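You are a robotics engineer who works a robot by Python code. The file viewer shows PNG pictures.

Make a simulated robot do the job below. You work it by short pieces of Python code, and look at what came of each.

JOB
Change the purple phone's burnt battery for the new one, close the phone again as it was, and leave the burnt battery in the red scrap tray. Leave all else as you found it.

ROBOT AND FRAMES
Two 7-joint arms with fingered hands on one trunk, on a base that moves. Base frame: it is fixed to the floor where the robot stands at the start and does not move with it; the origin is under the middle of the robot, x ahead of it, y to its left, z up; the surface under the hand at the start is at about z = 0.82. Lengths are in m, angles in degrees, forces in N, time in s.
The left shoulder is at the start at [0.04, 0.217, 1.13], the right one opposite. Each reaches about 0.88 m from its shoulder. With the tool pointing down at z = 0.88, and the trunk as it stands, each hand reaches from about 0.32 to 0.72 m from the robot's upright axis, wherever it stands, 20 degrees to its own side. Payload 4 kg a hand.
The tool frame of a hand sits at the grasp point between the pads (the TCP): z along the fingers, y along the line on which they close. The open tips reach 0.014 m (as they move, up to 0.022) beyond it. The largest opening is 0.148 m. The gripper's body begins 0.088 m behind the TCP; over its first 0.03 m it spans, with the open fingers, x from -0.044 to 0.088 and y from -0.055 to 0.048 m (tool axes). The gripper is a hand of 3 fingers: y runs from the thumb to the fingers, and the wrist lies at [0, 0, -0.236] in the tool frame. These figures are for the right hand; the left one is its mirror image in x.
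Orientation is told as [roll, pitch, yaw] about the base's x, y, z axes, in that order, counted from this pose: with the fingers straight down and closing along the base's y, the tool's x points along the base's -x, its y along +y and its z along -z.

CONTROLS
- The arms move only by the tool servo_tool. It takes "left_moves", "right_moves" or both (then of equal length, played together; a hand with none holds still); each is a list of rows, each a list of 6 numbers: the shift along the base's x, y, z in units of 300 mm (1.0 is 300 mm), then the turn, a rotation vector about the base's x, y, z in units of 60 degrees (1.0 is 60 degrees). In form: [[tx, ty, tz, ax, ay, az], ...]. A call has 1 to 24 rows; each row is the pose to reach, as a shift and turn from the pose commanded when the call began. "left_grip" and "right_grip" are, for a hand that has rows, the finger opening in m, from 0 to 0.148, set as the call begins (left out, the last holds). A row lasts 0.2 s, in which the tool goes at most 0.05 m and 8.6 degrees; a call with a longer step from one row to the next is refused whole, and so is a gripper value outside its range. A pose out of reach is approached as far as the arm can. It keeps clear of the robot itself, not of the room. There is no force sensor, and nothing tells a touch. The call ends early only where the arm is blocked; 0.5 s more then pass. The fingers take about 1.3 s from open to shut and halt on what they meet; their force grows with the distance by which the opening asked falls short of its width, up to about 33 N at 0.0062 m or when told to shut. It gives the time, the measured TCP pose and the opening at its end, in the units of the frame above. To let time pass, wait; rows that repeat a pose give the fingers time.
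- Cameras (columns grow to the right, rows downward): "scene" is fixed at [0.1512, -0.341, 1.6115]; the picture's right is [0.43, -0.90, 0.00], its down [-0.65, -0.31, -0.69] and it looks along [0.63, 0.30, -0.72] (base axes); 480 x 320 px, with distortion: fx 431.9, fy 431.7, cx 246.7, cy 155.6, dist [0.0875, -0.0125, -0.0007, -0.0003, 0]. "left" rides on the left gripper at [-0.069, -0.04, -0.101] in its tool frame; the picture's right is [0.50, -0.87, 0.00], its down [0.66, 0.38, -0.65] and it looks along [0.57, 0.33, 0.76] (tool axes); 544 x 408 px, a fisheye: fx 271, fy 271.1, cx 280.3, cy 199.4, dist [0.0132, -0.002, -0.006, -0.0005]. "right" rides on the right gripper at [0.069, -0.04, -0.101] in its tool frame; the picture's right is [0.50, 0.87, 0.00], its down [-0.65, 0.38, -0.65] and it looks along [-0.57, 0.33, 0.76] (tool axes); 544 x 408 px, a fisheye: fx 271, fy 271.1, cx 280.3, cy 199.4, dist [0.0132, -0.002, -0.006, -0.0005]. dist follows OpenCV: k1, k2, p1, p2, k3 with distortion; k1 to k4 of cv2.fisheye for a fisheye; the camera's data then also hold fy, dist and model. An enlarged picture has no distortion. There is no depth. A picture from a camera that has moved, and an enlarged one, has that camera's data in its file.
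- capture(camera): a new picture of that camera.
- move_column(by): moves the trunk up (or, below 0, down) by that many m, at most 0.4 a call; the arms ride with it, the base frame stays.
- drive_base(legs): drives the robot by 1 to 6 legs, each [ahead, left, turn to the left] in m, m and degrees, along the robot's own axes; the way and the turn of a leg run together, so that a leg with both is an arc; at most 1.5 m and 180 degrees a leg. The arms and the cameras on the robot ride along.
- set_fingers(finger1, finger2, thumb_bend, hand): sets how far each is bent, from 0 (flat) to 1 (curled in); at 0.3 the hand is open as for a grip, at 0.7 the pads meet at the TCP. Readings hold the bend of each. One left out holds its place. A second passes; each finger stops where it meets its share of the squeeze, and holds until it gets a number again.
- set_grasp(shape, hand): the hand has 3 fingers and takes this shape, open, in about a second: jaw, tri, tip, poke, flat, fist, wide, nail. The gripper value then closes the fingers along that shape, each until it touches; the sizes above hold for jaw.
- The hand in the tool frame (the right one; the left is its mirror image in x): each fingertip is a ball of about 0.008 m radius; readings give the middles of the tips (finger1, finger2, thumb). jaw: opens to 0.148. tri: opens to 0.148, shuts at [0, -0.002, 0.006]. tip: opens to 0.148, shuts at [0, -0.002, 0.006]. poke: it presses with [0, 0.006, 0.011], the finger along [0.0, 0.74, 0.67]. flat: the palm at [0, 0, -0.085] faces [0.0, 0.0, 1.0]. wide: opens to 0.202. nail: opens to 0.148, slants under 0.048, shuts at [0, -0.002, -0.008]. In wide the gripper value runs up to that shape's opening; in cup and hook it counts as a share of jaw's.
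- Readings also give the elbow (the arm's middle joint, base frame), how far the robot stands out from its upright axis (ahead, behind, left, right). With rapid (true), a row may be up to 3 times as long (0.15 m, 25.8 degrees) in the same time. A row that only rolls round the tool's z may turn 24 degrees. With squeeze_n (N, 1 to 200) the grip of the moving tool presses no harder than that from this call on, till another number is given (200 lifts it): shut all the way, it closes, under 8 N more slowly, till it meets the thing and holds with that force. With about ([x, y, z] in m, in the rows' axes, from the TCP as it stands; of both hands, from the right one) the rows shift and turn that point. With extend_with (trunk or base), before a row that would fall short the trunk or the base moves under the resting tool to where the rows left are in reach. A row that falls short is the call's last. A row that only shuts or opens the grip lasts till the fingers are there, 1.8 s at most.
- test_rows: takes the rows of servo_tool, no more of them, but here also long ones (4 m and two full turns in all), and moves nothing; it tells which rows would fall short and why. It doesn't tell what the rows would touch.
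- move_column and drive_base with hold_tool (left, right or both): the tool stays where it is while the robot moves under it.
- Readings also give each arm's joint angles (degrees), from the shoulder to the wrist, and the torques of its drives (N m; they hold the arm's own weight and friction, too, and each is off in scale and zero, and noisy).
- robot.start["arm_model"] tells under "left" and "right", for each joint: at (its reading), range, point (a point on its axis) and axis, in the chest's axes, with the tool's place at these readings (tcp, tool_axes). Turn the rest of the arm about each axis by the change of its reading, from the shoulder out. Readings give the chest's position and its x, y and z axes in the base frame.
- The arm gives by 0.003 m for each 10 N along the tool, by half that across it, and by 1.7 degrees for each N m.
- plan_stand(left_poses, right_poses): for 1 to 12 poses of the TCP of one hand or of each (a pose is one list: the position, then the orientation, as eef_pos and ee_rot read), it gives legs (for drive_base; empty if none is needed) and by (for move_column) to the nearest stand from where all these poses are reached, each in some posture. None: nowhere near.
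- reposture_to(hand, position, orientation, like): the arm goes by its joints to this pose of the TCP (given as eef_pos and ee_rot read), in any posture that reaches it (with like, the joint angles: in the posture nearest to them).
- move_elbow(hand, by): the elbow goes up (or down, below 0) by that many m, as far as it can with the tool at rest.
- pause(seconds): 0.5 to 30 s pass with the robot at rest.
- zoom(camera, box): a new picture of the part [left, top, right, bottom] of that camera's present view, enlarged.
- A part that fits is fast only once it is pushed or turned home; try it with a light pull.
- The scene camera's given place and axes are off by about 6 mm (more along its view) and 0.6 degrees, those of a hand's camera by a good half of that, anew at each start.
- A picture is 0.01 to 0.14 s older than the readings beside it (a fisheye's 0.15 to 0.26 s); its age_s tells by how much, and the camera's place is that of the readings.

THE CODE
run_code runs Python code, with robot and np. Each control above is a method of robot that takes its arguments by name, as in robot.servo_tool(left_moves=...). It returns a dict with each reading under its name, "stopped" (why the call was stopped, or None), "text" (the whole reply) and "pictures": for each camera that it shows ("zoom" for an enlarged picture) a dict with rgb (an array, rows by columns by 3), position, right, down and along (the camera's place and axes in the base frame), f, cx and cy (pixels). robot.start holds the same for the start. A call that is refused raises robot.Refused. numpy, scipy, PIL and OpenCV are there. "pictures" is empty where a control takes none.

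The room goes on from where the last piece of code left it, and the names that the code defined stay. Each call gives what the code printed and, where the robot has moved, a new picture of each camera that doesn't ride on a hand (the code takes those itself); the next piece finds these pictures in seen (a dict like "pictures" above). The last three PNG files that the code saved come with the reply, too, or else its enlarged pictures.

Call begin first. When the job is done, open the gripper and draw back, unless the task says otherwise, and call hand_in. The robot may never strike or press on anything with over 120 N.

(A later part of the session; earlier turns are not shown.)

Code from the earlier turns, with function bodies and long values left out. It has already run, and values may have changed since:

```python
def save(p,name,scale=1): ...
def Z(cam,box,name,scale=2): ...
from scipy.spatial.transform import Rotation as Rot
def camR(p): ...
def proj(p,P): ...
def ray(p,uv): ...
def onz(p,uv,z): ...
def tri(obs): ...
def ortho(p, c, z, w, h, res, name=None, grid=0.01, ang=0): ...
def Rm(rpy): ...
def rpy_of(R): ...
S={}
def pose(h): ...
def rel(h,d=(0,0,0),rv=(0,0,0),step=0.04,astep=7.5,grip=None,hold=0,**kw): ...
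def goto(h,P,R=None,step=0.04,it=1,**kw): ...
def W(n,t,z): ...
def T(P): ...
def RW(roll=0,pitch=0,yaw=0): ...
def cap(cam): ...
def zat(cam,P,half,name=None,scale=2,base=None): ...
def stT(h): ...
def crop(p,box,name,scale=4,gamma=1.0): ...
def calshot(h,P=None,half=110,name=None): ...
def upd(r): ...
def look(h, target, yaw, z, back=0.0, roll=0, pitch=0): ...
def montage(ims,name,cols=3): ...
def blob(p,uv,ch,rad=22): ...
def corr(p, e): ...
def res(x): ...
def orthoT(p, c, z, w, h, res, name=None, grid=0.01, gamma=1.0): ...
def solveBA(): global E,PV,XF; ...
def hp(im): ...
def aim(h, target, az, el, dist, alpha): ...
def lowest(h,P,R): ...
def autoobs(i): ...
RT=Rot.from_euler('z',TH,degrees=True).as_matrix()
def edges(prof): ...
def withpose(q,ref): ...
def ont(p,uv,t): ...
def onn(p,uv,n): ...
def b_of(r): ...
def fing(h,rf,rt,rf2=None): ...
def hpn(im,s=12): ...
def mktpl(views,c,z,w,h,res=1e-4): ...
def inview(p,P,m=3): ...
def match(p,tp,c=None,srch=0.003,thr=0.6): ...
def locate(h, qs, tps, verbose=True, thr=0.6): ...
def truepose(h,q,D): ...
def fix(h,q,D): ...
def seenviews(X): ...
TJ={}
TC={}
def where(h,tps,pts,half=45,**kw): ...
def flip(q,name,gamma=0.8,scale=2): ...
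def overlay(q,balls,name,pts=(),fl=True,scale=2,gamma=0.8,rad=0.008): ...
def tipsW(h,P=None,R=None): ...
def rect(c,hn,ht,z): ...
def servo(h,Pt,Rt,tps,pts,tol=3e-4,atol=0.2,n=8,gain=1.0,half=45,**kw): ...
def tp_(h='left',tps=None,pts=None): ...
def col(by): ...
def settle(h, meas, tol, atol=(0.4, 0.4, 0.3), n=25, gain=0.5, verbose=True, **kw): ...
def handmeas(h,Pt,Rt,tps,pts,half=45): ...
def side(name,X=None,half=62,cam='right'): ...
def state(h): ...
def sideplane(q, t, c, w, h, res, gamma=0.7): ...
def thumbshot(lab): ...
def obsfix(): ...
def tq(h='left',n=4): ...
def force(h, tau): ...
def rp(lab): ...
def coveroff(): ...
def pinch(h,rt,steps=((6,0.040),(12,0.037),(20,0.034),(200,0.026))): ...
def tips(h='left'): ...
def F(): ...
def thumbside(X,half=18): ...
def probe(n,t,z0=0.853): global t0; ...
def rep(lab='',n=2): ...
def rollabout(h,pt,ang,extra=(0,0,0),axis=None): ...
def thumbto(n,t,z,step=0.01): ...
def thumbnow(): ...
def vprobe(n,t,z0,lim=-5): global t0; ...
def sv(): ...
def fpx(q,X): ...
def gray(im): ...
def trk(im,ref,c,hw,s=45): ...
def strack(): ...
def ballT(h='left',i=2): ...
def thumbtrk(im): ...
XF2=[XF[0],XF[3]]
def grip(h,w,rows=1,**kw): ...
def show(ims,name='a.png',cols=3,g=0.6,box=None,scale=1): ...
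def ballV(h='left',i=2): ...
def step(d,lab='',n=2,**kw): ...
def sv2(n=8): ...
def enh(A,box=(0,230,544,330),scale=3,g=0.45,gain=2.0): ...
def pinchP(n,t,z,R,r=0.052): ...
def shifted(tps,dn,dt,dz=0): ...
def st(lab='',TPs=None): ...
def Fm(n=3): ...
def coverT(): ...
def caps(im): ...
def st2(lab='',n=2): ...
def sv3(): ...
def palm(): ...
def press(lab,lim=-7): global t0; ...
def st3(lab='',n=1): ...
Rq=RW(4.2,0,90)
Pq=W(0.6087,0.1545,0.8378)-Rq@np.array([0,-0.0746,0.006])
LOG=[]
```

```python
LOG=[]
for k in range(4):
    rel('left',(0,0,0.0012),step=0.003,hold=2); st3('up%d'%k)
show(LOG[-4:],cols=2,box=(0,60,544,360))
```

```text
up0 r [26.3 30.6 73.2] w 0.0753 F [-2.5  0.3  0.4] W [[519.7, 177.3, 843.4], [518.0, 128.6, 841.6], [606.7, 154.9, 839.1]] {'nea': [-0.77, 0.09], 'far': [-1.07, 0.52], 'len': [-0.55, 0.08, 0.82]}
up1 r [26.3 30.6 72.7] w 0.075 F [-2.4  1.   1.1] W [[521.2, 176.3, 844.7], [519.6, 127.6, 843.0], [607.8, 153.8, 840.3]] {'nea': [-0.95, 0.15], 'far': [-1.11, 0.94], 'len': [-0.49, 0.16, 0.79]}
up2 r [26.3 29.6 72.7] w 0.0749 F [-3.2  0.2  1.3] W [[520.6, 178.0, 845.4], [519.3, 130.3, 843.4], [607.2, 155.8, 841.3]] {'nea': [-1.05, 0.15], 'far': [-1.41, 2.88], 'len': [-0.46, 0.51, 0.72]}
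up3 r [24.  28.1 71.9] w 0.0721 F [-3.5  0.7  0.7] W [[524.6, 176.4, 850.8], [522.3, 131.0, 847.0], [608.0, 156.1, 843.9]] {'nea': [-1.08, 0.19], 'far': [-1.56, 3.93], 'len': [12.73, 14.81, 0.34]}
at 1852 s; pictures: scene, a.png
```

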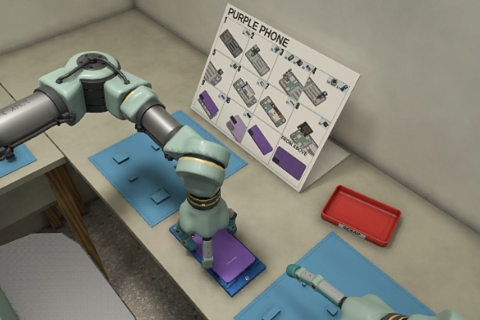

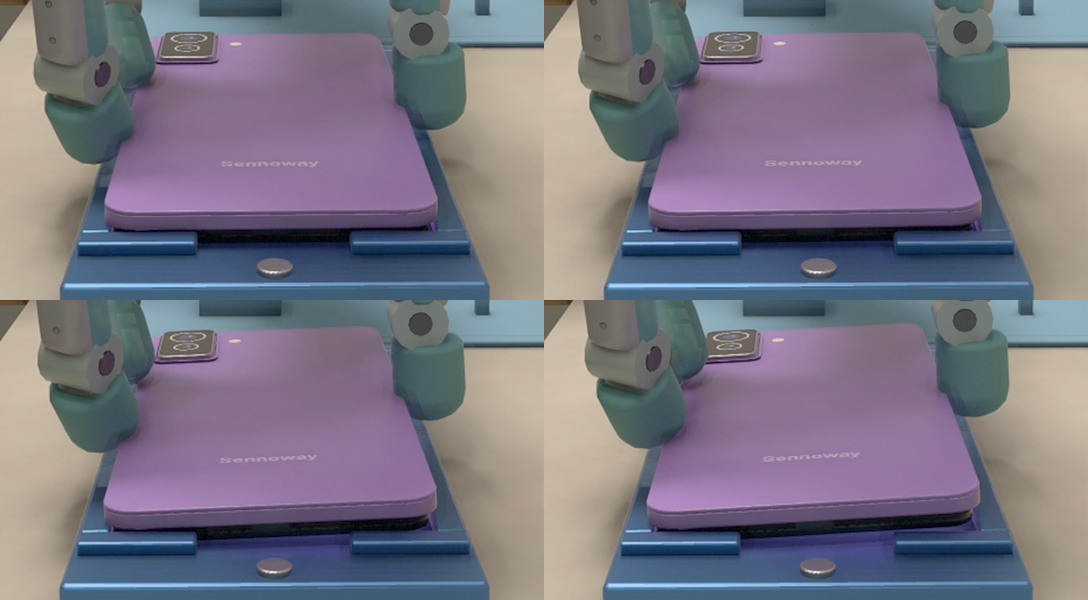

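```python
for k in range(3): rel('left',(0,0,-0.0013),step=0.003,hold=2)
rel('left',(0,0,0),grip=0.148,hold=3,squeeze_n=6)
rel('left',(0,0,0.03),step=0.008,grip=0.148,squeeze_n=200)
upd(robot.set_grasp(shape='jaw',hand='left'))
print(strack()[1]); tips()
def Rlean(yaw,rn,rt): return RT@Rot.from_rotvec([rn,rt,0],degrees=True).as_matrix()@Rm([0,0,yaw])
RL=Rlean(0,3,6); RR=Rlean(60,-3,-6)
bL=np.array([0,-0.082,0.006]); bR=np.array([-0.071,0.041,0.006])
PL=W(0.6125,0.156,0.8380)-RL@bL; PR=W(0.5130,0.156,0.8380)-RR@bR
for h,P,R in(('left',PL,RL),('right',PR,RR)):
    print(h,(T(P)*1000).round(1),[(T(P+R@np.array(b))*1000).round(1).tolist() for b in([0.071,0.041,0.006],[-0.071,0.041,0.006],[0,-0.082,0.006],[0,0,-0.236])])
goto('left',PL+np.array([0,0,0.035]),RL,hold=1)
goto('left',PL+np.array([0,0,0.004]),RL,step=0.01,hold=2)
OBS_R=pose('right')
p,R=pose('right'); d=PR+np.array([0,0,0.04])-p; rv=Rot.from_matrix(RR@R.T).as_rotvec(degrees=True)
print(robot.test_rows(right_moves=[list(d/0.3)+list(rv/60),list((d-np.array([0,0,0.04]))/0.3)+list(rv/60)])['text'][:800])
```

```text
{'nearC': [-0.76, 0.07], 'farC': [-0.85, 0.07], 'lens': [-0.73, 0.12], 'logo': [-0.89, 0.1]}
jaw [[-71.0, 39.8, 5.8], [71.9, 41.0, 6.3], [-0.2, -82.2, 5.9]] r [81.4 82.8 82.2] [0.3, 0.29, 0.3] 0.148
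left [613.4 237.6 848.2] [[542.2, 278.6, 851.8], [683.4, 279.0, 837.0], [612.5, 156.0, 838.0], [638.0, 225.2, 1082.6]]
right [512.2  74.4 848.2] [[442.1, 33.0, 837.0], [513.0, 156.0, 838.0], [583.3, 33.4, 851.8], [487.5, 86.8, 1082.6]]
every row is in reach
right fingertips at the last pose, as now bent (base frame): [[0.422, -0.135, 0.837], [0.532, -0.047, 0.838], [0.553, -0.187, 0.853]]
at 1862 s; pictures: scene, 5552_zoom.png
```

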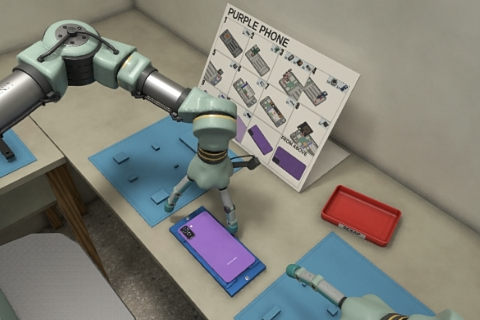

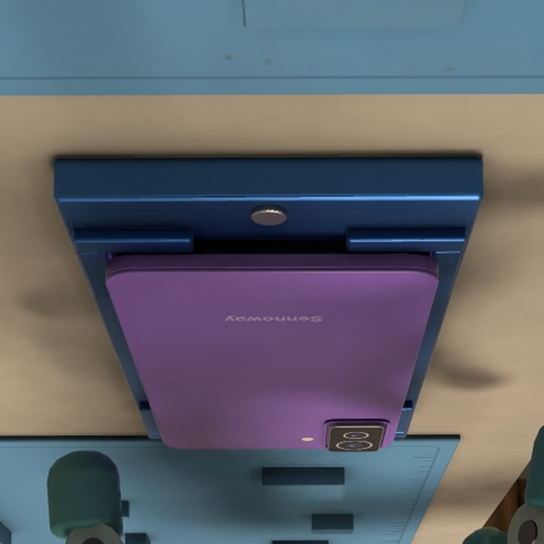

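```python
TP=dict(TJ,**shifted(TC,-0.5,0.0))
P,R,D,p,qs=where('left',TP,XF); save(p,'b.png',2)
ok,ex=settle('left',handmeas('left',PL,RL,TP,XF),np.array([0.001,0.0015,0.0004]),atol=(0.5,0.5,0.6),gain=0.4,n=15)
t0=tq('left',3).mean(0)
def ballV(h='left',i=2,tps=None):
    p=cap(h); qs=[zat(h,X,45,base=p) for X in XF if inview(p,X,8)]
    D=locate(h,qs,tps or TP,verbose=False); P,R=truepose(h,p,D)
    return (np.array([T(x) for x in tipsW(h,P,R)])*1000)[i]
LOG=[]
for k in range(12):
    step((-1.5,0,0),n=1)
    if F()[0]<-4.0: break
for k in range(3): step((0,0,1.0),n=1)
show([LOG[0],LOG[-4],LOG[-1]],cols=3,box=(200,0,544,330))
```

```text
locate left [] rms mm -1.000
true [612.92 237.77 853.6 ] [3.1  6.   0.32] read [612.9 237.8 853.6]
0 err [ 0.43 -0.19 -5.36] [-0.09 -0.   -0.15] 
7 err [ 0.24 -0.66 -0.16] [-0.07 -0.19  0.25] OK
 (-1.5, 0, 0) ball [611.6 156.1 838. ] F [[0.1, -0.1, -0.4], [0.1, -0.0, -0.3]] near [-0.9, 0.24] far [-0.95, 0.09] logo [-0.93, 0.07]
 (-1.5, 0, 0) ball [608.5 155.2 836.5] F [[0.3, -0.2, -0.7], [0.1, 0.4, 0.4]] near [-0.91, 0.24] far [-0.95, 0.09] logo [-0.93, 0.07]
 (-1.5, 0, 0) ball [608.3 156.7 838.8] F [[-0.8, 0.2, -0.2], [-1.1, -0.0, -0.4]] near [-0.92, 0.23] far [-1.03, 0.08] logo [-0.96, 0.07]
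 (-1.5, 0, 0) ball [608.8 156.7 839.6] F [[-2.1, -0.1, 0.2], [-2.2, -0.4, -0.1]] near [-0.92, 0.19] far [-1.08, 0.1] logo [-0.97, 0.06]
 (-1.5, 0, 0) ball [607.7 154.6 837.5] F [[-3.1, -0.6, -0.3], [-3.3, -0.4, -0.2]] near [-0.89, 0.23] far [-0.93, 0.11] logo [-0.99, 0.05]
 (-1.5, 0, 0) ball [606.6 154.9 836. ] F [[-5.6, -1.3, -0.6], [-5.5, -1.1, -1.2]] near [-1.04, 0.23] far [-0.99, 0.33] logo [-0.99, 0.17]
 (0, 0, 1.0) ball [606.1 157.5 840.1] F [[-6.2, -1.0, 0.2], [-6.3, -1.0, -0.5]] near [-0.88, 0.17] far [-1.03, 1.07] logo [-1.07, 0.56]
 (0, 0, 1.0) ball [605.3 153.5 839.9] F [[-5.8, -0.8, -0.5], [-5.8, -1.2, -0.5]] near [-1.15, 0.23] far [-1.16, 1.85] logo [-1.16, 0.96, 0.87]
 (0, 0, 1.0) ball [608.4 156.6 839.6] F [[-5.8, -0.8, 0.3], [-5.6, -0.9, -1.1]] near [-1.21, 0.3] far [-1.41, 3.27] logo [-1.31, 1.73, 0.76]
at 1884 s; pictures: scene, b.png, a.png
```

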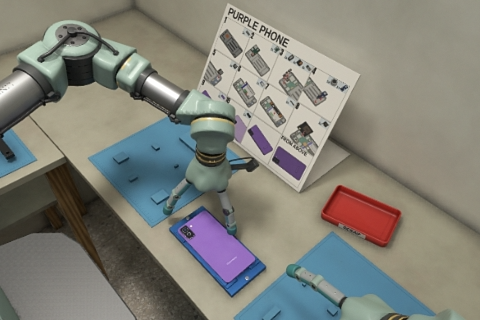

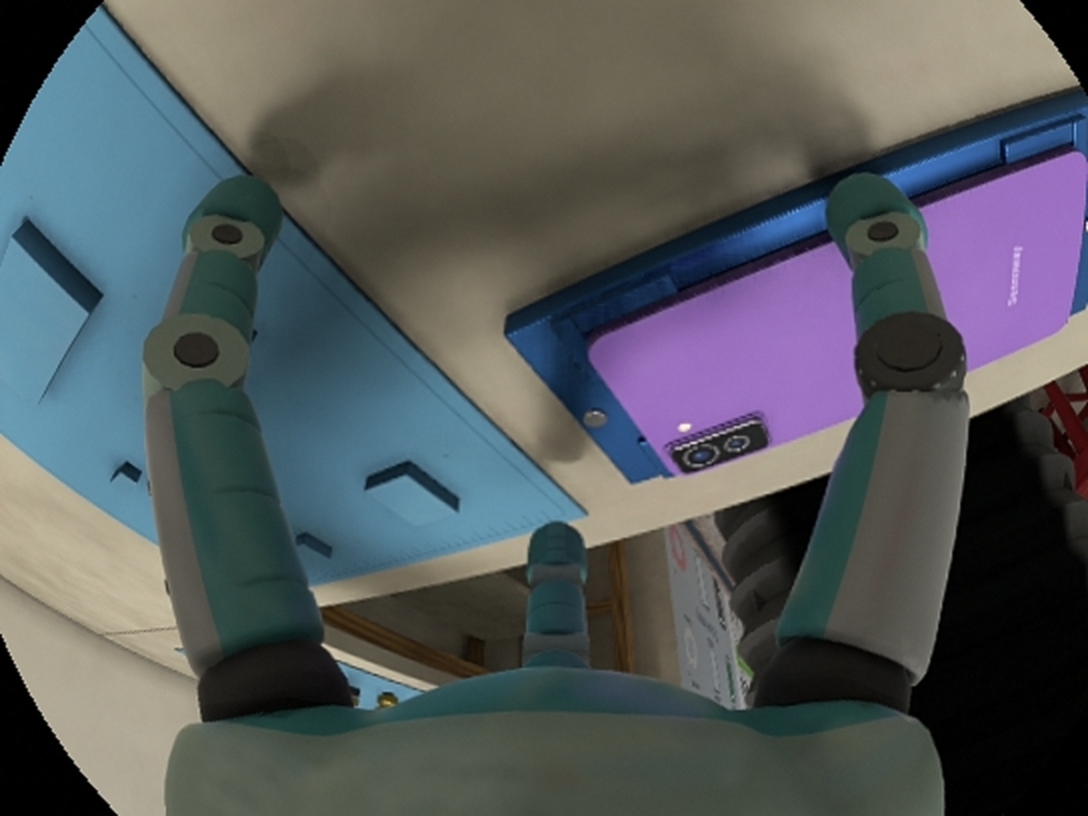

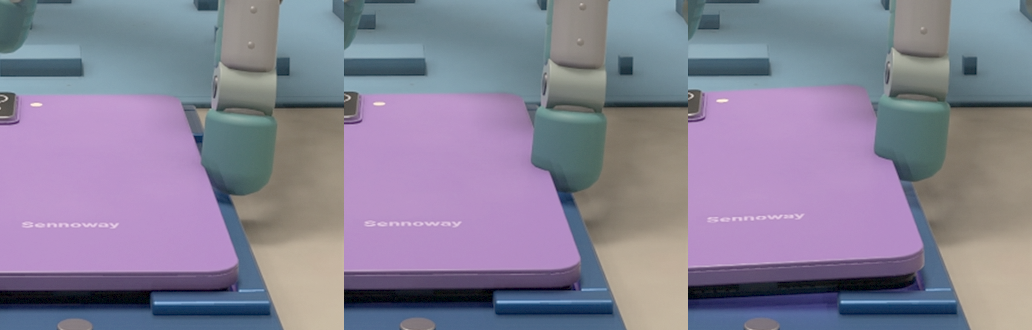

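```python
for k in range(3): step((0,0,-1.1),n=1)
step((2.0,0,0),n=1); step((1.0,0,-0.3),n=1)
t0L=t0.copy()
goto('right',PR+np.array([0,0,0.05])+W(0,-0.06,0),RR,hold=1,grip=0.148)
goto('right',PR+np.array([0,0,0.03]),RR,step=0.02,hold=1)
goto('right',PR+np.array([0,0,0.004]),RR,step=0.008,hold=2); upd(robot.pause(seconds=0.5))
TP=dict(TJ,**shifted(TC,-0.6,0.2))
P,R,D,p,qs=where('right',TP,XF); flip(p,'b.png')
print((np.array([T(x) for x in tipsW('right',P,R)])*1000).round(1)); print(F())
```

```text
(0, 0, -1.1) ball [605.7 156.3 839.5] F [[-5.5, -0.8, 0.4], [-5.5, -1.1, 0.1]] near [-1.17, 0.24] far [-1.28, 2.3] logo [-1.21, 1.21, 0.85]
 (0, 0, -1.1) ball [606.2 153.6 839.5] F [[-5.7, -1.0, -2.0], [-5.7, -1.1, -1.2]] near [-0.88, 0.16] far [-0.95, 0.73] logo [-1.05, 0.37]
 (0, 0, -1.1) ball [607.  157.8 838.1] F [[-5.4, -1.3, -1.9], [-5.7, -1.2, -0.8]] near [-0.93, 0.15] far [-0.94, 0.07] logo [-0.98, 0.03]
 (2.0, 0, 0) ball [607.5 155.2 837. ] F [[-3.8, -0.4, -0.1], [-3.6, -1.2, 0.2]] near [-0.98, 0.19] far [-0.91, 0.14] logo [-0.98, 0.07]
 (1.0, 0, -0.3) ball [607.3 155.8 837.5] F [[-2.9, -0.1, -1.5], [-2.9, -0.6, -1.0]] near [-0.87, 0.22] far [-0.9, 0.1] logo [-0.97, 0.04]
locate right [('flash', 0.98), ('flash', 0.98), ('SR', 0.63), ('logo', 0.93)] rms mm 0.100
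true [510.76  74.92 852.35] [-6.42 -0.71 59.75] read [511.2  74.6 851.4]
[[439.9  34.4 841.3]
 [511.5 156.  842.6]
 [581.   34.  855.4]]
[-2.6997  0.3486 -1.1992]
at 1897 s; pictures: scene, b.png
```

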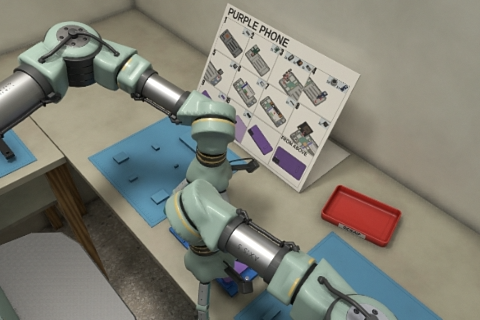

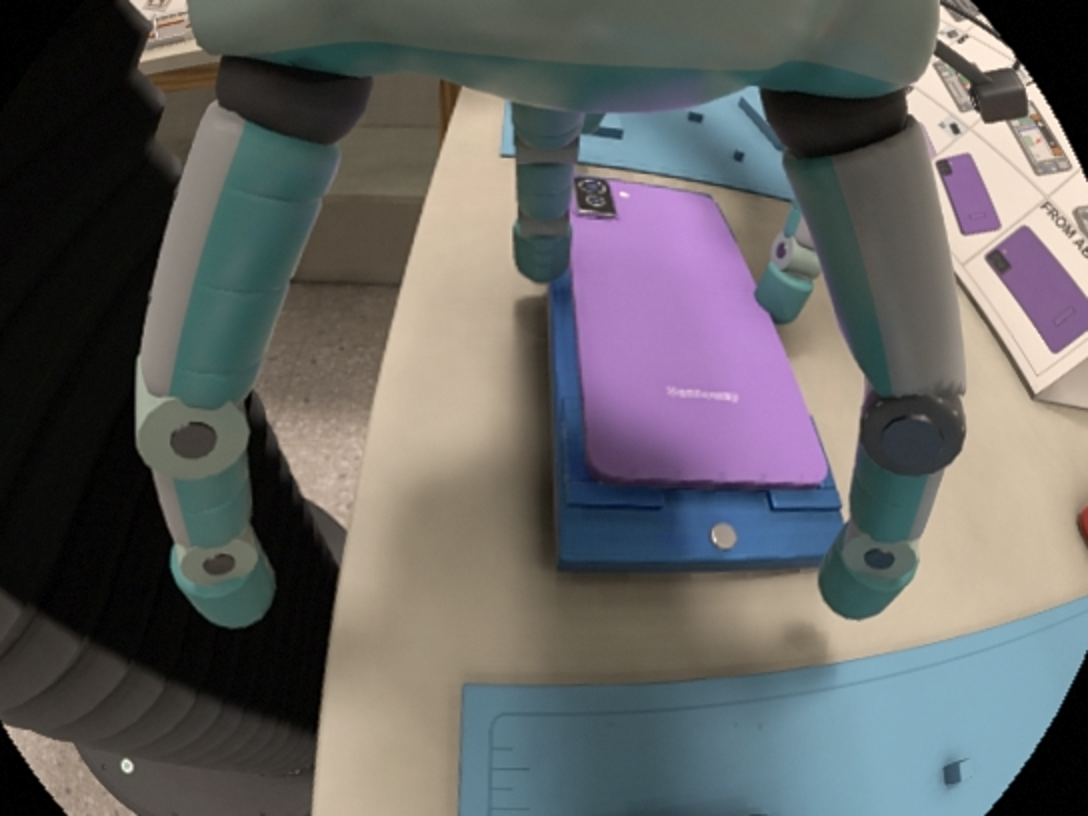

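```python
PR=W(0.5135,0.156,0.8378)-RR@bR
ok,ex=settle('right',handmeas('right',PR,RR,TP,XF),np.array([0.001,0.0012,0.0004]),atol=(0.6,0.6,0.8),gain=0.4,n=20)
t0R=tq('right',3).mean(0)
def FF(n=2):
    a=[];b=[]
    for i in range(n):
        upd(robot.pause(seconds=0.5)); a.append(force('left',np.array(S['left_joint torques'])-t0L)); b.append(force('right',np.array(S['right_joint torques'])-t0R))
    return np.mean(a,0),np.mean(b,0)
def both(dL,dR,step=0.003,hold=2,rvL=(0,0,0),rvR=(0,0,0),**kw):
    dL=W(*np.array(dL)/1000); dR=W(*np.array(dR)/1000); rvL=RT@np.array(rvL,float); rvR=RT@np.array(rvR,float)
    n=max(1,int(np.ceil(max(np.linalg.norm(dL),np.linalg.norm(dR))/step-1e-9)))
    A=[[float(x) for x in list(dL*(i+1)/n/0.3)+list(rvL*(i+1)/n/60)] for i in range(n)]; B=[[float(x) for x in list(dR*(i+1)/n/0.3)+list(rvR*(i+1)/n/60)] for i in range(n)]
    return upd(robot.servo_tool(left_moves=A+[A[-1]]*hold,right_moves=B+[B[-1]]*hold,**kw))
for k in range(12):
    a,b=FF(); print(k,'L',a.round(1),'R',b.round(1),'ballR',ballV('right',1).round(1),'ballL',ballT().round(1))
    if b[0]>3.9 and a[0]<-3.9: break
    both((-0.8 if a[0]>-3.9 else 0,0,0),(1.2 if b[0]<3.0 else (0.7 if b[0]<=3.9 else 0),0,0))
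def views(name='a.png'):
    q1=zat('right',W(0.5635,0.085,0.836),85); q2=zat('left',W(0.602,0.205,0.835),60)
    show([np.asarray(q1['rgb'])[::-1,::-1],np.asarray(q2['rgb'])],name,cols=2,g=0.65)
views()
```

```text
0 err [ 1.9  -0.48 -4.31] [-0.41 -0.09  0.27] 
4 err [-0.15  0.31  0.08] [0.05 0.05 0.26] OK
0 L [-2.7  0.  -0.3] R [-0.1  0.1  0.1] ballR [513.5 155.2 837.5] ballL [609.1 156.5 838.7]
1 L [-2.8  0.6 -1. ] R [-0.1  0.2 -0.3] ballR [513.  157.3 837.6] ballL [609.1 156.4 838.8]
2 L [-3.7  0.3 -1.8] R [-0.   0.  -0.3] ballR [516.  155.3 837.3] ballL [607.4 155.1 837.9]
3 L [-4.8 -0.1 -1.4] R [-0.1 -0.  -0.2] ballR [517.3 157.1 839.7] ballL [607.9 157.9 838.2]
4 L [-4.7 -0.3 -1. ] R [0.6 0.2 0.2] ballR [518.5 156.2 839.6] ballL [607.5 157.4 838.1]
5 L [-4.9 -0.5 -1. ] R [ 2.4 -0.3 -0.2] ballR [518. 156. 839.] ballL [607.7 157.3 838.1]
6 L [-5.  -0.  -0.9] R [ 3.2 -0.3  0.1] ballR [517.6 154.9 837.6] ballL [607.1 158.1 838.1]
7 L [-4.8 -0.6 -1.2] R [ 3.5 -0.7  0.7] ballR [517.5 155.6 837.9] ballL [607.1 157.5 838.1]
8 L [-5.1 -0.6 -1.2] R [ 5.3 -1.2  0.2] ballR [518.7 157.9 836.8] ballL [607.3 158.2 838.4]
at 1921 s; pictures: scene, a.png
```

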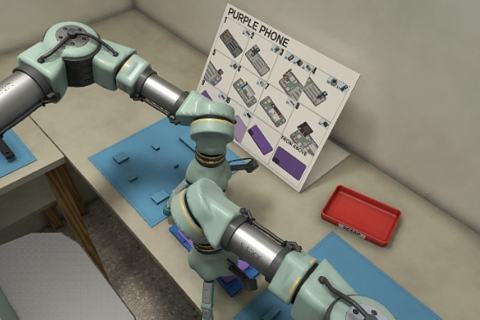

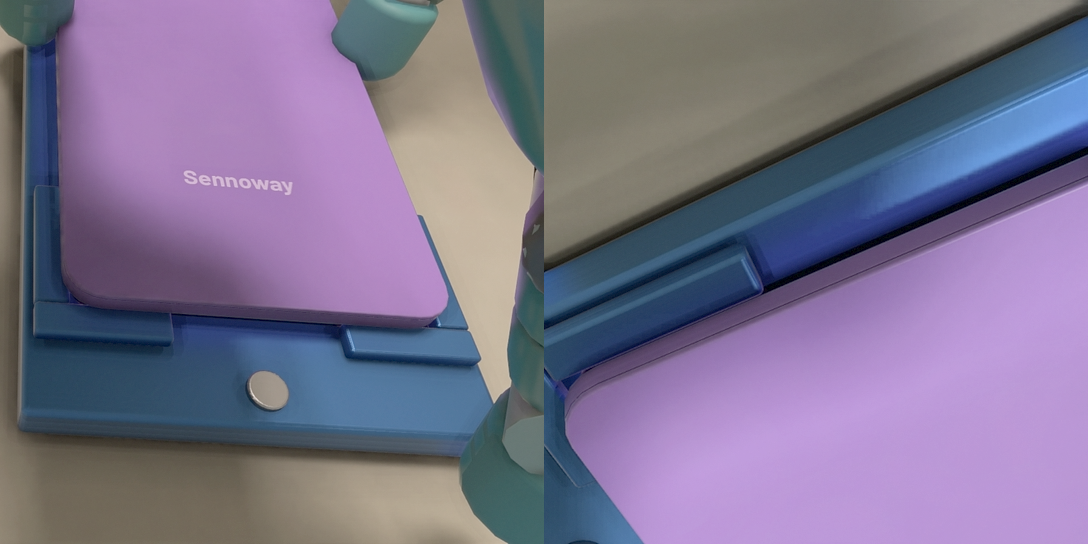

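```python
VS=[]
def views2():
    q1=zat('right',W(0.5635,0.085,0.836),85); q2=zat('left',W(0.602,0.205,0.835),60)
    return [np.asarray(q1['rgb'])[::-1,::-1],np.asarray(q2['rgb'])]
for k in range(4):
    both((0,0.3,1.5),(0,0.5,1.5)); a,b=FF(); print(k,'L',a.round(1),'R',b.round(1),ballT('left').round(1),ballT('right',1).round(1))
    VS.append(views2())
show(VS[1]+VS[3],cols=2,g=0.65)
```

```text
0 L [-5.6 -0.2 -0.2] R [ 4.7 -1.   1.4] [608.1 158.6 837.7] [517.4 156.6 836.1]
1 L [-4.3 -0.8 -0.8] R [ 4.7 -0.9  1.9] [608.4 157.5 841.6] [516.9 155.9 838.2]
2 L [-4.7 -0.1 -0.6] R [ 4.3 -0.5  0.4] [608.3 157.6 842. ] [518.9 158.7 840.4]
3 L [-3.8  0.2  0.4] R [ 4.6 -0.9  1.6] [607.7 159.3 843.9] [519.9 158.3 843.9]
at 1928 s; pictures: scene, a.png
```

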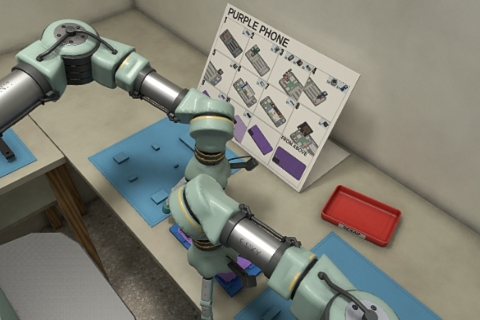

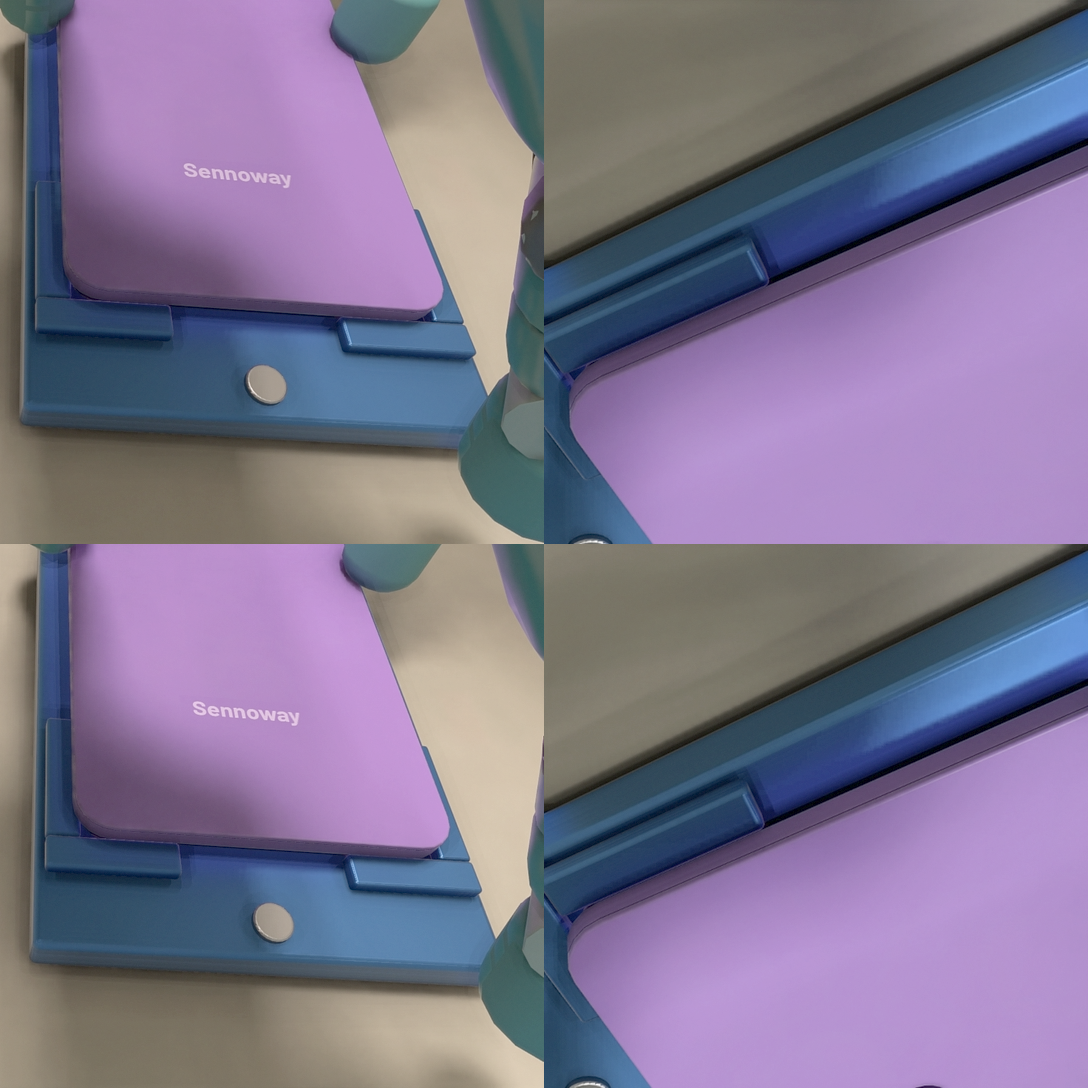

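```python
p=cap('right'); flip(p,'a.png')
q1=zat('right',W(0.522,0.156,0.842),30); q2=zat('right',W(0.604,0.158,0.842),30); q3=zat('left',W(0.604,0.158,0.838),45)
show([np.asarray(q1['rgb'])[::-1,::-1],np.asarray(q2['rgb'])[::-1,::-1],np.asarray(q3['rgb'])],'b.png',cols=3,g=0.65)
qs=[zat('right',X,45,base=p) for X in XF if inview(p,X,8)]
D=locate('right',qs,TJ); 
for q in qs:
    for k,tp in TC.items():
        m=match(fix('right',q,D),tp,srch=0.006)
        if m: print(k,((m[0]-tp['c'])*1000).round(2),m[1])
```

```text
locate right [('SR', 0.69)] rms mm 0.003
flash [-0.38  1.09  0.  ] 0.9753447771072388
flash [-0.37  1.1   0.  ] 0.977412760257721
logo [-0.28  0.59  0.  ] 0.9256571531295776
at 1928 s; pictures: a.png, b.png
```

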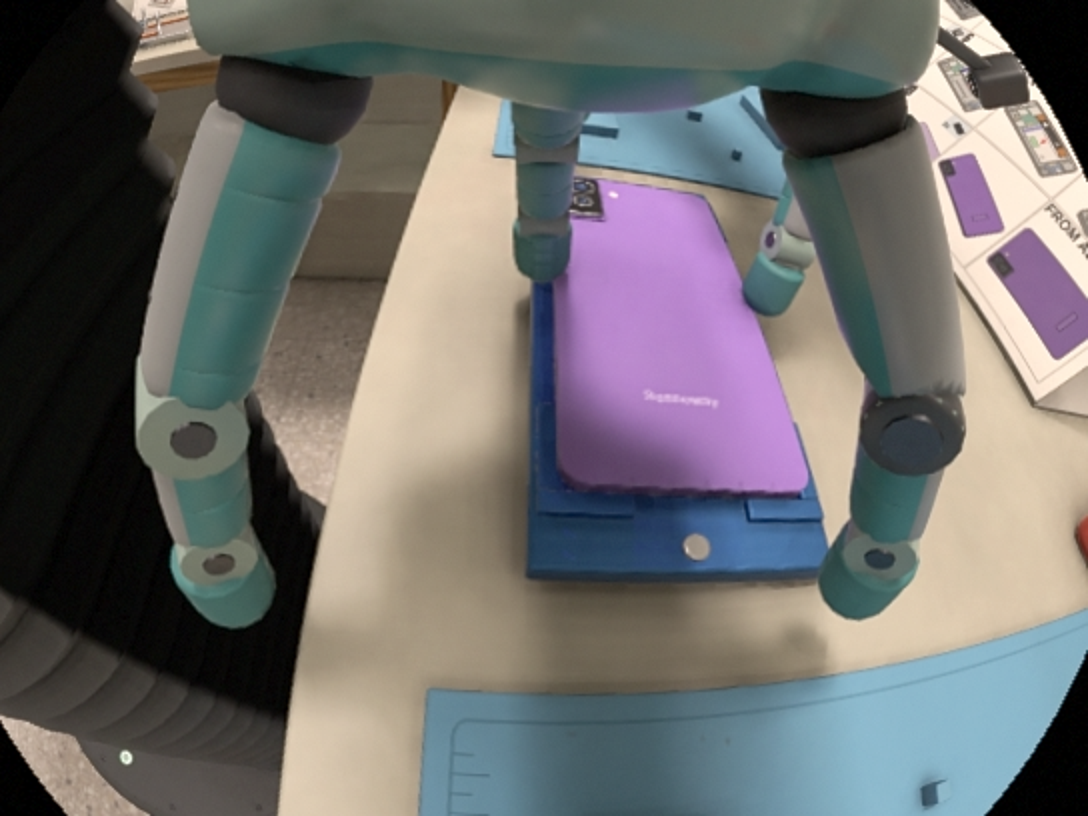

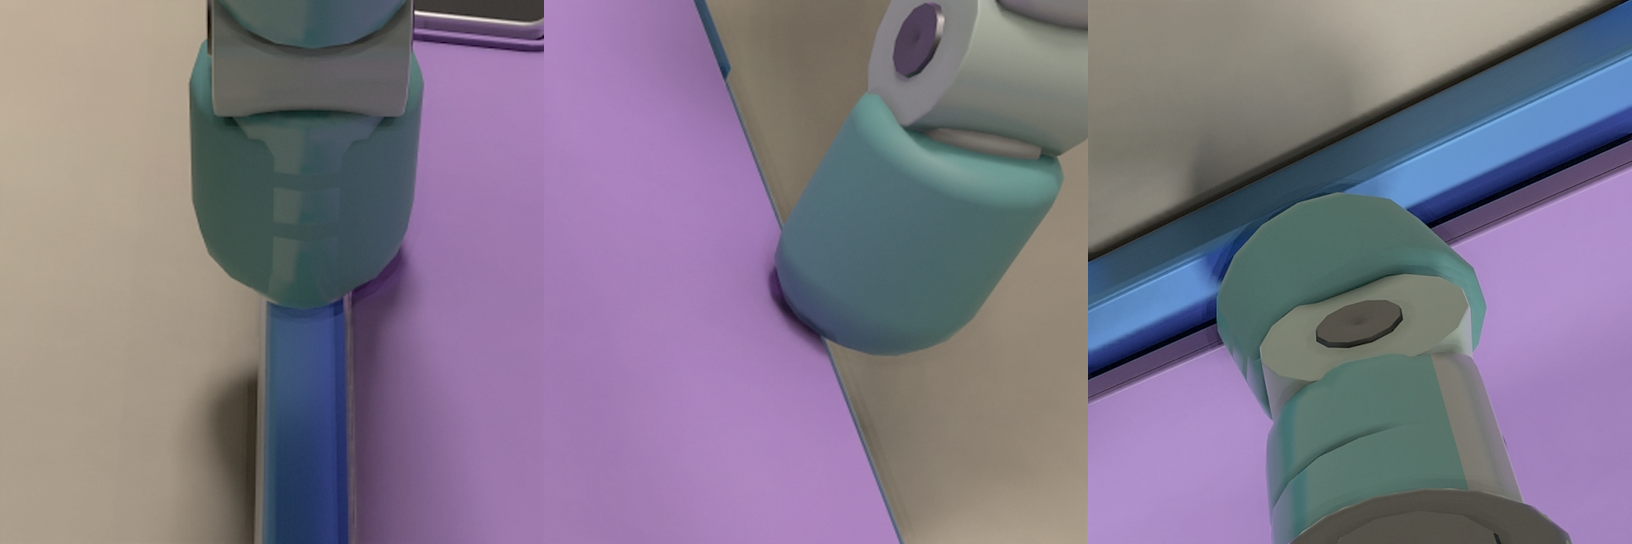

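```python
def forceat(h,tau,i):
    m=robot.start['arm_model'][h]; q=np.radians(np.array(S[h+'_joint angles'])-np.array(m['at']))
    Rc=np.array(S['chest axes']).T
    Rk=np.eye(3); tk=np.zeros(3); AX=[];PT=[]
    for j in range(7):
        a=np.array(m['axis'][j]); p=np.array(m['point'][j]); AX.append(Rk@a); PT.append(Rk@p+tk)
        Ri=Rot.from_rotvec(a*q[j]).as_matrix(); tk=Rk@(p-Ri@p)+tk; Rk=Rk@Ri
    tcp=Rk@np.array(m['tcp'])+tk
    off=np.array(S[h+'_fingertips'])[i] if isinstance(i,int) else np.array(i)
    pt=tcp+Rc.T@(pose(h)[1]@off)
    J=np.array([np.cross(AX[j],pt-PT[j]) for j in range(7)])@Rc.T
    w=1/np.array([0.6,0.6,0.4,0.5,0.08,0.08,0.06])
    return T(np.linalg.lstsq(J*w[:,None],tau*w,rcond=None)[0])
def FL(): return forceat('left',np.array(S['left_joint torques'])-t0L,2)
def FR(): return forceat('right',np.array(S['right_joint torques'])-t0R,1)
def FF(n=2):
    a=[];b=[]
    for i in range(n):
        upd(robot.pause(seconds=0.5)); a.append(FL()); b.append(FR())
    return np.mean(a,0),np.mean(b,0)
print('now',[x.round(1) for x in FF(4)])
both((8,0,0),(-8,0,0)); print('off',[x.round(1) for x in FF(4)])
both((0,0,-6),(0,0,-6))
goto('left',W(0.6115,0.156,0.8380)-RL@bL,RL,step=0.003,hold=2)
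t0L=tq('left',4).mean(0)
for k in range(8):
    rel('left',W(-0.0008,0,0),step=0.003,hold=2); a,b=FF(1); print(k,a.round(1),ballT().round(1))
    if a[0]<-1.8: break
def series(d,n=4,step=0.01):
    rel('left',W(*np.array(d)/1000),step=step); o=[FL().round(1).tolist()]
    for i in range(n): upd(robot.pause(seconds=0.5)); o.append(FL().round(1).tolist())
    print(d,o,ballT().round(1))
series((0,-4,0)); series((0,8,0)); series((0,-8,0)); series((0,4,0))
```

```text
now [array([-4.5,  0.6,  0. ]), array([4.2, 0.4, 0.9])]
off [array([-0.1, -0. ,  0.1]), array([-0.1,  0.1, -0. ])]
0 [-0.1  0.2 -0. ] [611.  156.2 837.6]
1 [-0.8 -0.3  0.2] [610.5 155.3 836.9]
2 [-0.8 -0.   0.9] [609.  154.4 838.3]
3 [-1.6  0.4  0.6] [609.1 156.6 838.7]
4 [-2.4  0.1  0.3] [608.7 154.3 838.4]
(0, -4, 0) [[-2.3, -1.5, -0.4], [-2.0, -1.2, -0.1], [-1.9, -0.8, 0.3], [-1.9, -1.1, 0.2], [-1.8, -0.9, 0.4]] [609.  152.2 838.6]
(0, 8, 0) [[-2.3, 1.2, 0.3], [-2.0, 1.5, 0.2], [-2.1, 0.6, -0.7], [-2.5, 1.0, 0.0], [-2.4, 0.2, -1.1]] [609.1 158.3 838.8]
(0, -8, 0) [[-1.5, -1.1, -0.8], [-1.6, -0.7, 0.5], [-1.7, -0.6, -0.7], [-1.6, -0.4, 0.5], [-1.8, -0.4, 0.3]] [609.2 153.5 836.6]
(0, 4, 0) [[-1.4, 0.4, 0.5], [-1.6, 0.5, 0.1], [-1.6, 0.5, 0.3], [-1.6, 0.6, 0.3], [-1.7, 0.6, -0.0]] [608.  156.4 839.4]
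at 1956 s; pictures: scene
```

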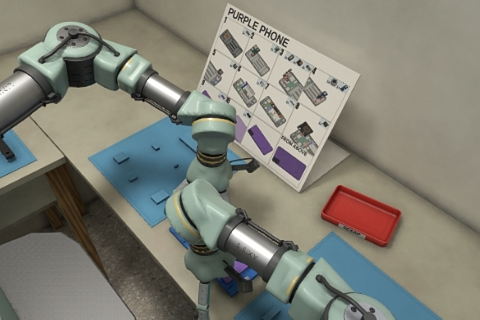

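```python
def covm():
    p=cap('right'); qs=[zat('right',X,45,base=p) for X in (XF[0],XF[2],XF[3]) if inview(p,X,8)]
    D=locate('right',qs,TJ,verbose=False,thr=0.5); o={}
    for q in qs:
        for k,tp in TC.items():
            m=match(fix('right',q,D),tp,c=tp['c']+np.array([0,0.006,0]),srch=0.011)
            if m: o[k]=((m[0]-tp['c'])*1000)[:2].round(2).tolist()
    return o
both((2.5,0,0),(0,0,0))
goto('left',W(0.6105,0.155,0.8385)-RL@bL,RL,step=0.003,hold=2)
goto('right',W(0.5150,0.155,0.8385)-RR@bR,RR,step=0.003,hold=2)
print(covm(),[x.round(1) for x in FF(2)])
# press down on the plate's edges and push in
for k in range(14):
    a,b=FF(1); print(k,'L',a.round(1),'R',b.round(1),ballT('left').round(1),ballT('right',1).round(1))
    if a[0]<-3.7 and b[0]>3.7 and a[2]<-1.5 and b[2]<-1.5: break
    both((-0.8 if a[0]>-3.7 else 0,-0.3*a[1],-0.6 if a[2]>-1.5 else 0),(0.8 if b[0]<3.7 else 0,-0.3*b[1],-0.6 if b[2]>-1.5 else 0))
print(covm()); views()
```

```text
{'flash': [-0.76, 0.18], 'logo': [-0.57, 0.33]} [array([-0.1,  0.1, -0.2]), array([ 0. , -0. , -0.1])]
0 L [-0.2  0.   0.4] R [-0.   0.1 -0. ] [611.  156.  841.3] [514.2 154.1 837. ]
1 L [-0.2 -0.  -0.1] R [-0.  -0.  -0.2] [610.2 156.1 841.4] [514.2 153.9 837. ]
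2 L [-0.7  0.2  0.1] R [ 0.4 -0.4 -1. ] [610.2 154.4 839.9] [515.6 154.1 836.5]
3 L [-1.3  0.4 -0.6] R [ 0.5  0.4 -1.3] [607.8 155.4 839.2] [516.9 154.  836.1]
4 L [-2.5 -0.2 -0.7] R [ 1.   0.7 -2.6] [608.6 154.8 839.1] [516.4 154.8 836.7]
5 L [-3.9  0.1 -0.6] R [ 1.3  0.2 -2.5] [608.7 154.8 838.2] [516.9 154.8 836.4]
6 L [-3.8  0.6  0.2] R [ 2.7 -0.8 -1.8] [608.8 155.4 838.3] [518.5 154.2 837.8]
7 L [-4.1  0.2 -0.6] R [ 3.3  0.1 -2.9] [609.3 154.8 838. ] [518.8 152.7 836.3]
8 L [-3.2  0.1 -1.3] R [ 4.3 -0.9 -1.4] [606.8 154.9 838.8] [517.8 152.2 836.1]
9 L [-4.8 -0.3 -1.8] R [ 4.3  0.7 -3.2] [607.4 153.3 836.7] [517.7 152.2 836.3]
{'flash': [-0.62, 1.99], 'logo': [-0.47, 0.59]}
at 1971 s; pictures: scene, a.png
```

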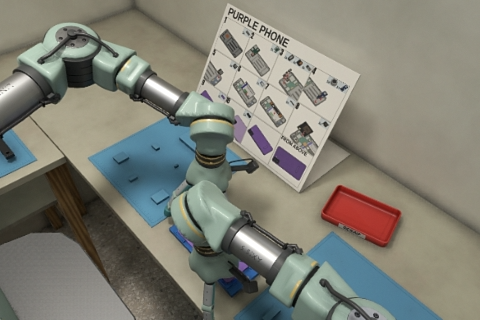

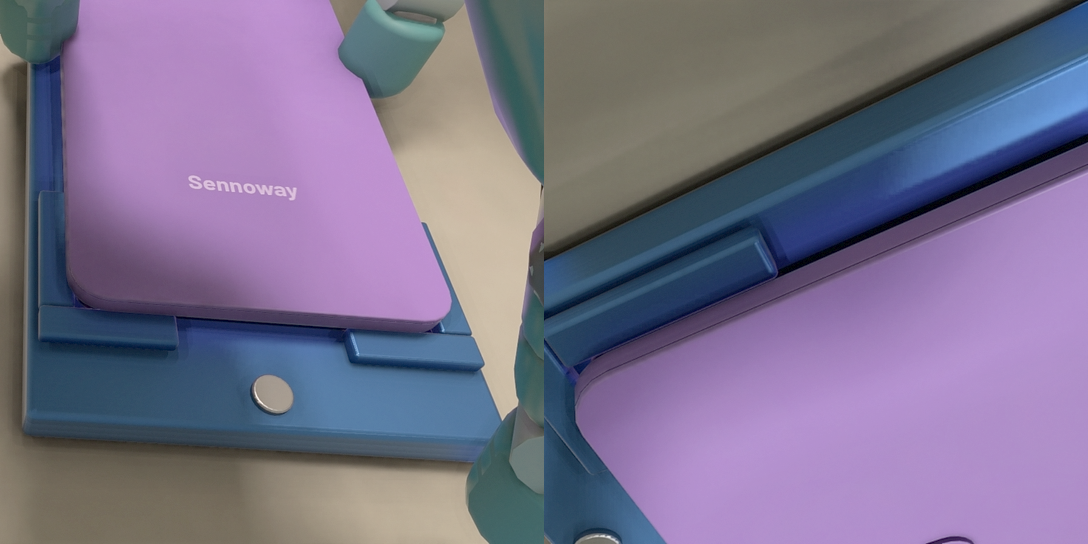

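```python
both((0,0,7),(0,0,7),step=0.02,hold=0)
tA=S['time']; VA=views2(); cA=covm(); print(tA,FL().round(1),FR().round(1),ballT('left').round(1),ballT('right',1).round(1),cA)
for k in range(3):
    upd(robot.pause(seconds=0.5)); print(S['time'],FL().round(1),FR().round(1),ballT('left').round(1),ballT('right',1).round(1),covm())
VB=views2()
show(VA+VB,cols=2,g=0.65)
```

```text
1972.2 [-4.6  1.6  0.7] [ 3.7 -1.2  1.2] [607.1 154.1 842.6] [517.9 152.  838.8] {'flash': [0.2, 1.23], 'logo': [0.32, 0.34]}
1972.7 [-4.5  0.7  0.2] [ 3.6 -0.8  1.4] [606.3 155.3 843.6] [518.3 153.3 840.2] {'flash': [0.45, 1.86], 'logo': [0.5, 0.36]}
1973.2 [-4.2 -0.3 -0.1] [3.7 0.2 0.8] [606.3 154.8 842.9] [517.2 154.1 840.4] {'flash': [0.38, 3.27], 'logo': [0.61, 0.94]}
1973.7 [-4.1  0.1 -0.9] [3.9 0.3 0.7] [606.4 154.6 842.9] [517.2 154.  840.5] {'flash': [0.33, 3.23], 'logo': [0.43, 0.98]}
at 1974 s; pictures: scene, a.png
```

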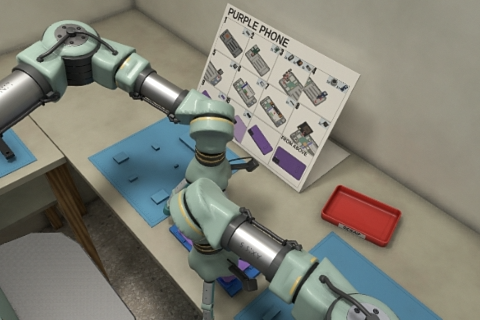

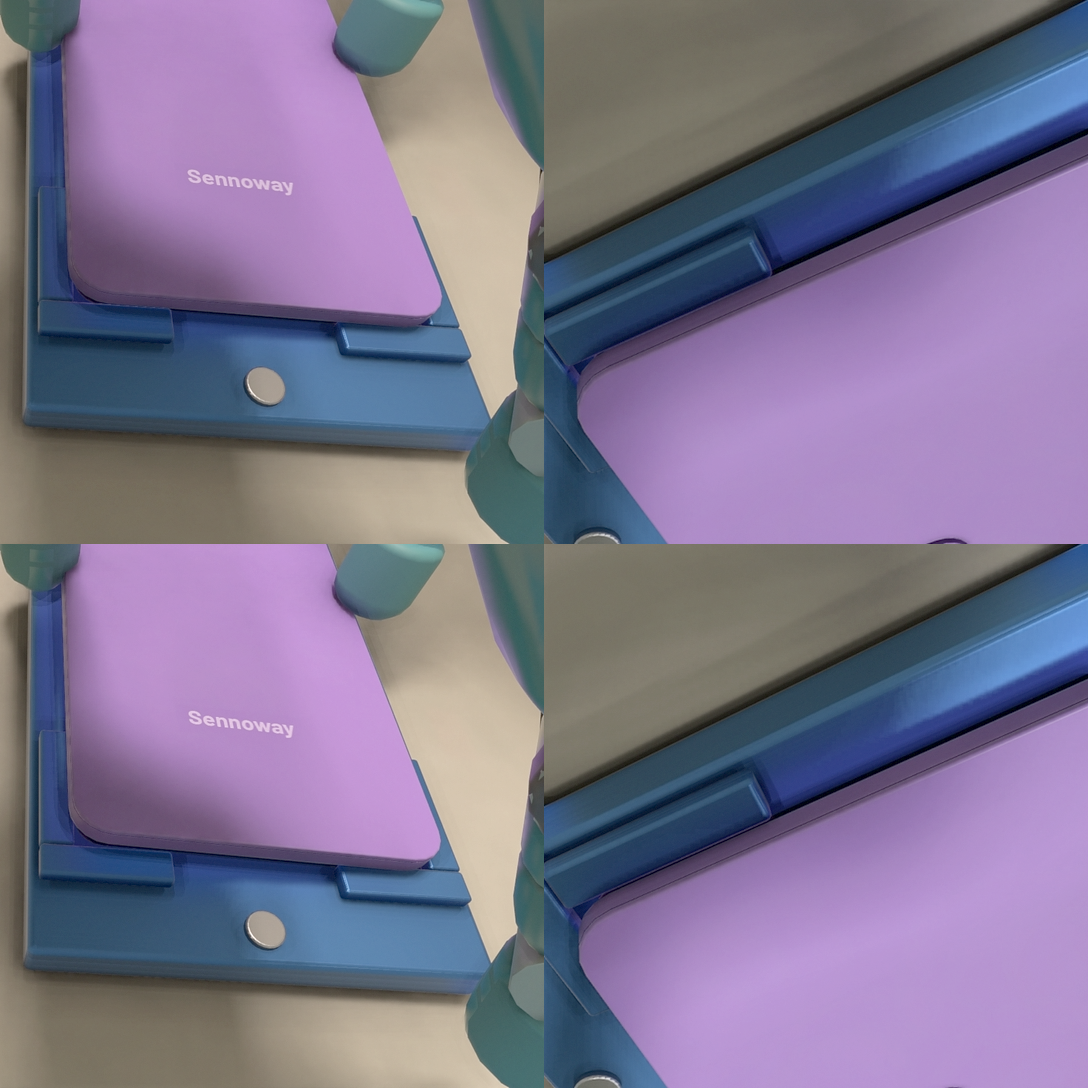

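```python
def rp(lab=''):
    a,b=FF(1); print(lab,S['time'],'L',a.round(1),'R',b.round(1),ballT('left').round(1),ballT('right',1).round(1),covm()); return a,b
both((0,0,-3.5),(0.7,0,2.5)); rp()
both((0,0,0),(0,0,2.0)); rp()
VA=views2()
both((-1.5,0,0),(-1.5,0,0.3)); rp()
both((-1.5,0,0),(-1.5,0,0.3)); rp()
VB=views2()
show(VA+VB,cols=2,g=0.65)
```

```text
1975.4 L [-4.   0.1 -2.5] R [ 4.8 -0.7  0.7] [608.2 154.8 839.8] [520.2 153.6 844.7] {'flash': [1.76, 7.89]}
 1976.8 L [-4.5  0.2 -2.7] R [ 4.4 -0.5  0.9] [608.1 155.1 839.9] [517.7 153.9 845.6] {'flash': [2.62, 9.81]}
 1978.5 L [-5.3  0.6 -3.5] R [ 4.  -0.4  0.8] [608.1 155.  840.2] [518.5 152.2 846.4] {'flash': [2.05, 10.32]}
 1979.6 L [-5.6  0.4 -3.1] R [ 4.4  0.4 -0.2] [606.  155.4 840.1] [516.6 152.6 847.4] {'flash': [-0.6, 8.24]}
at 1980 s; pictures: scene, a.png
```

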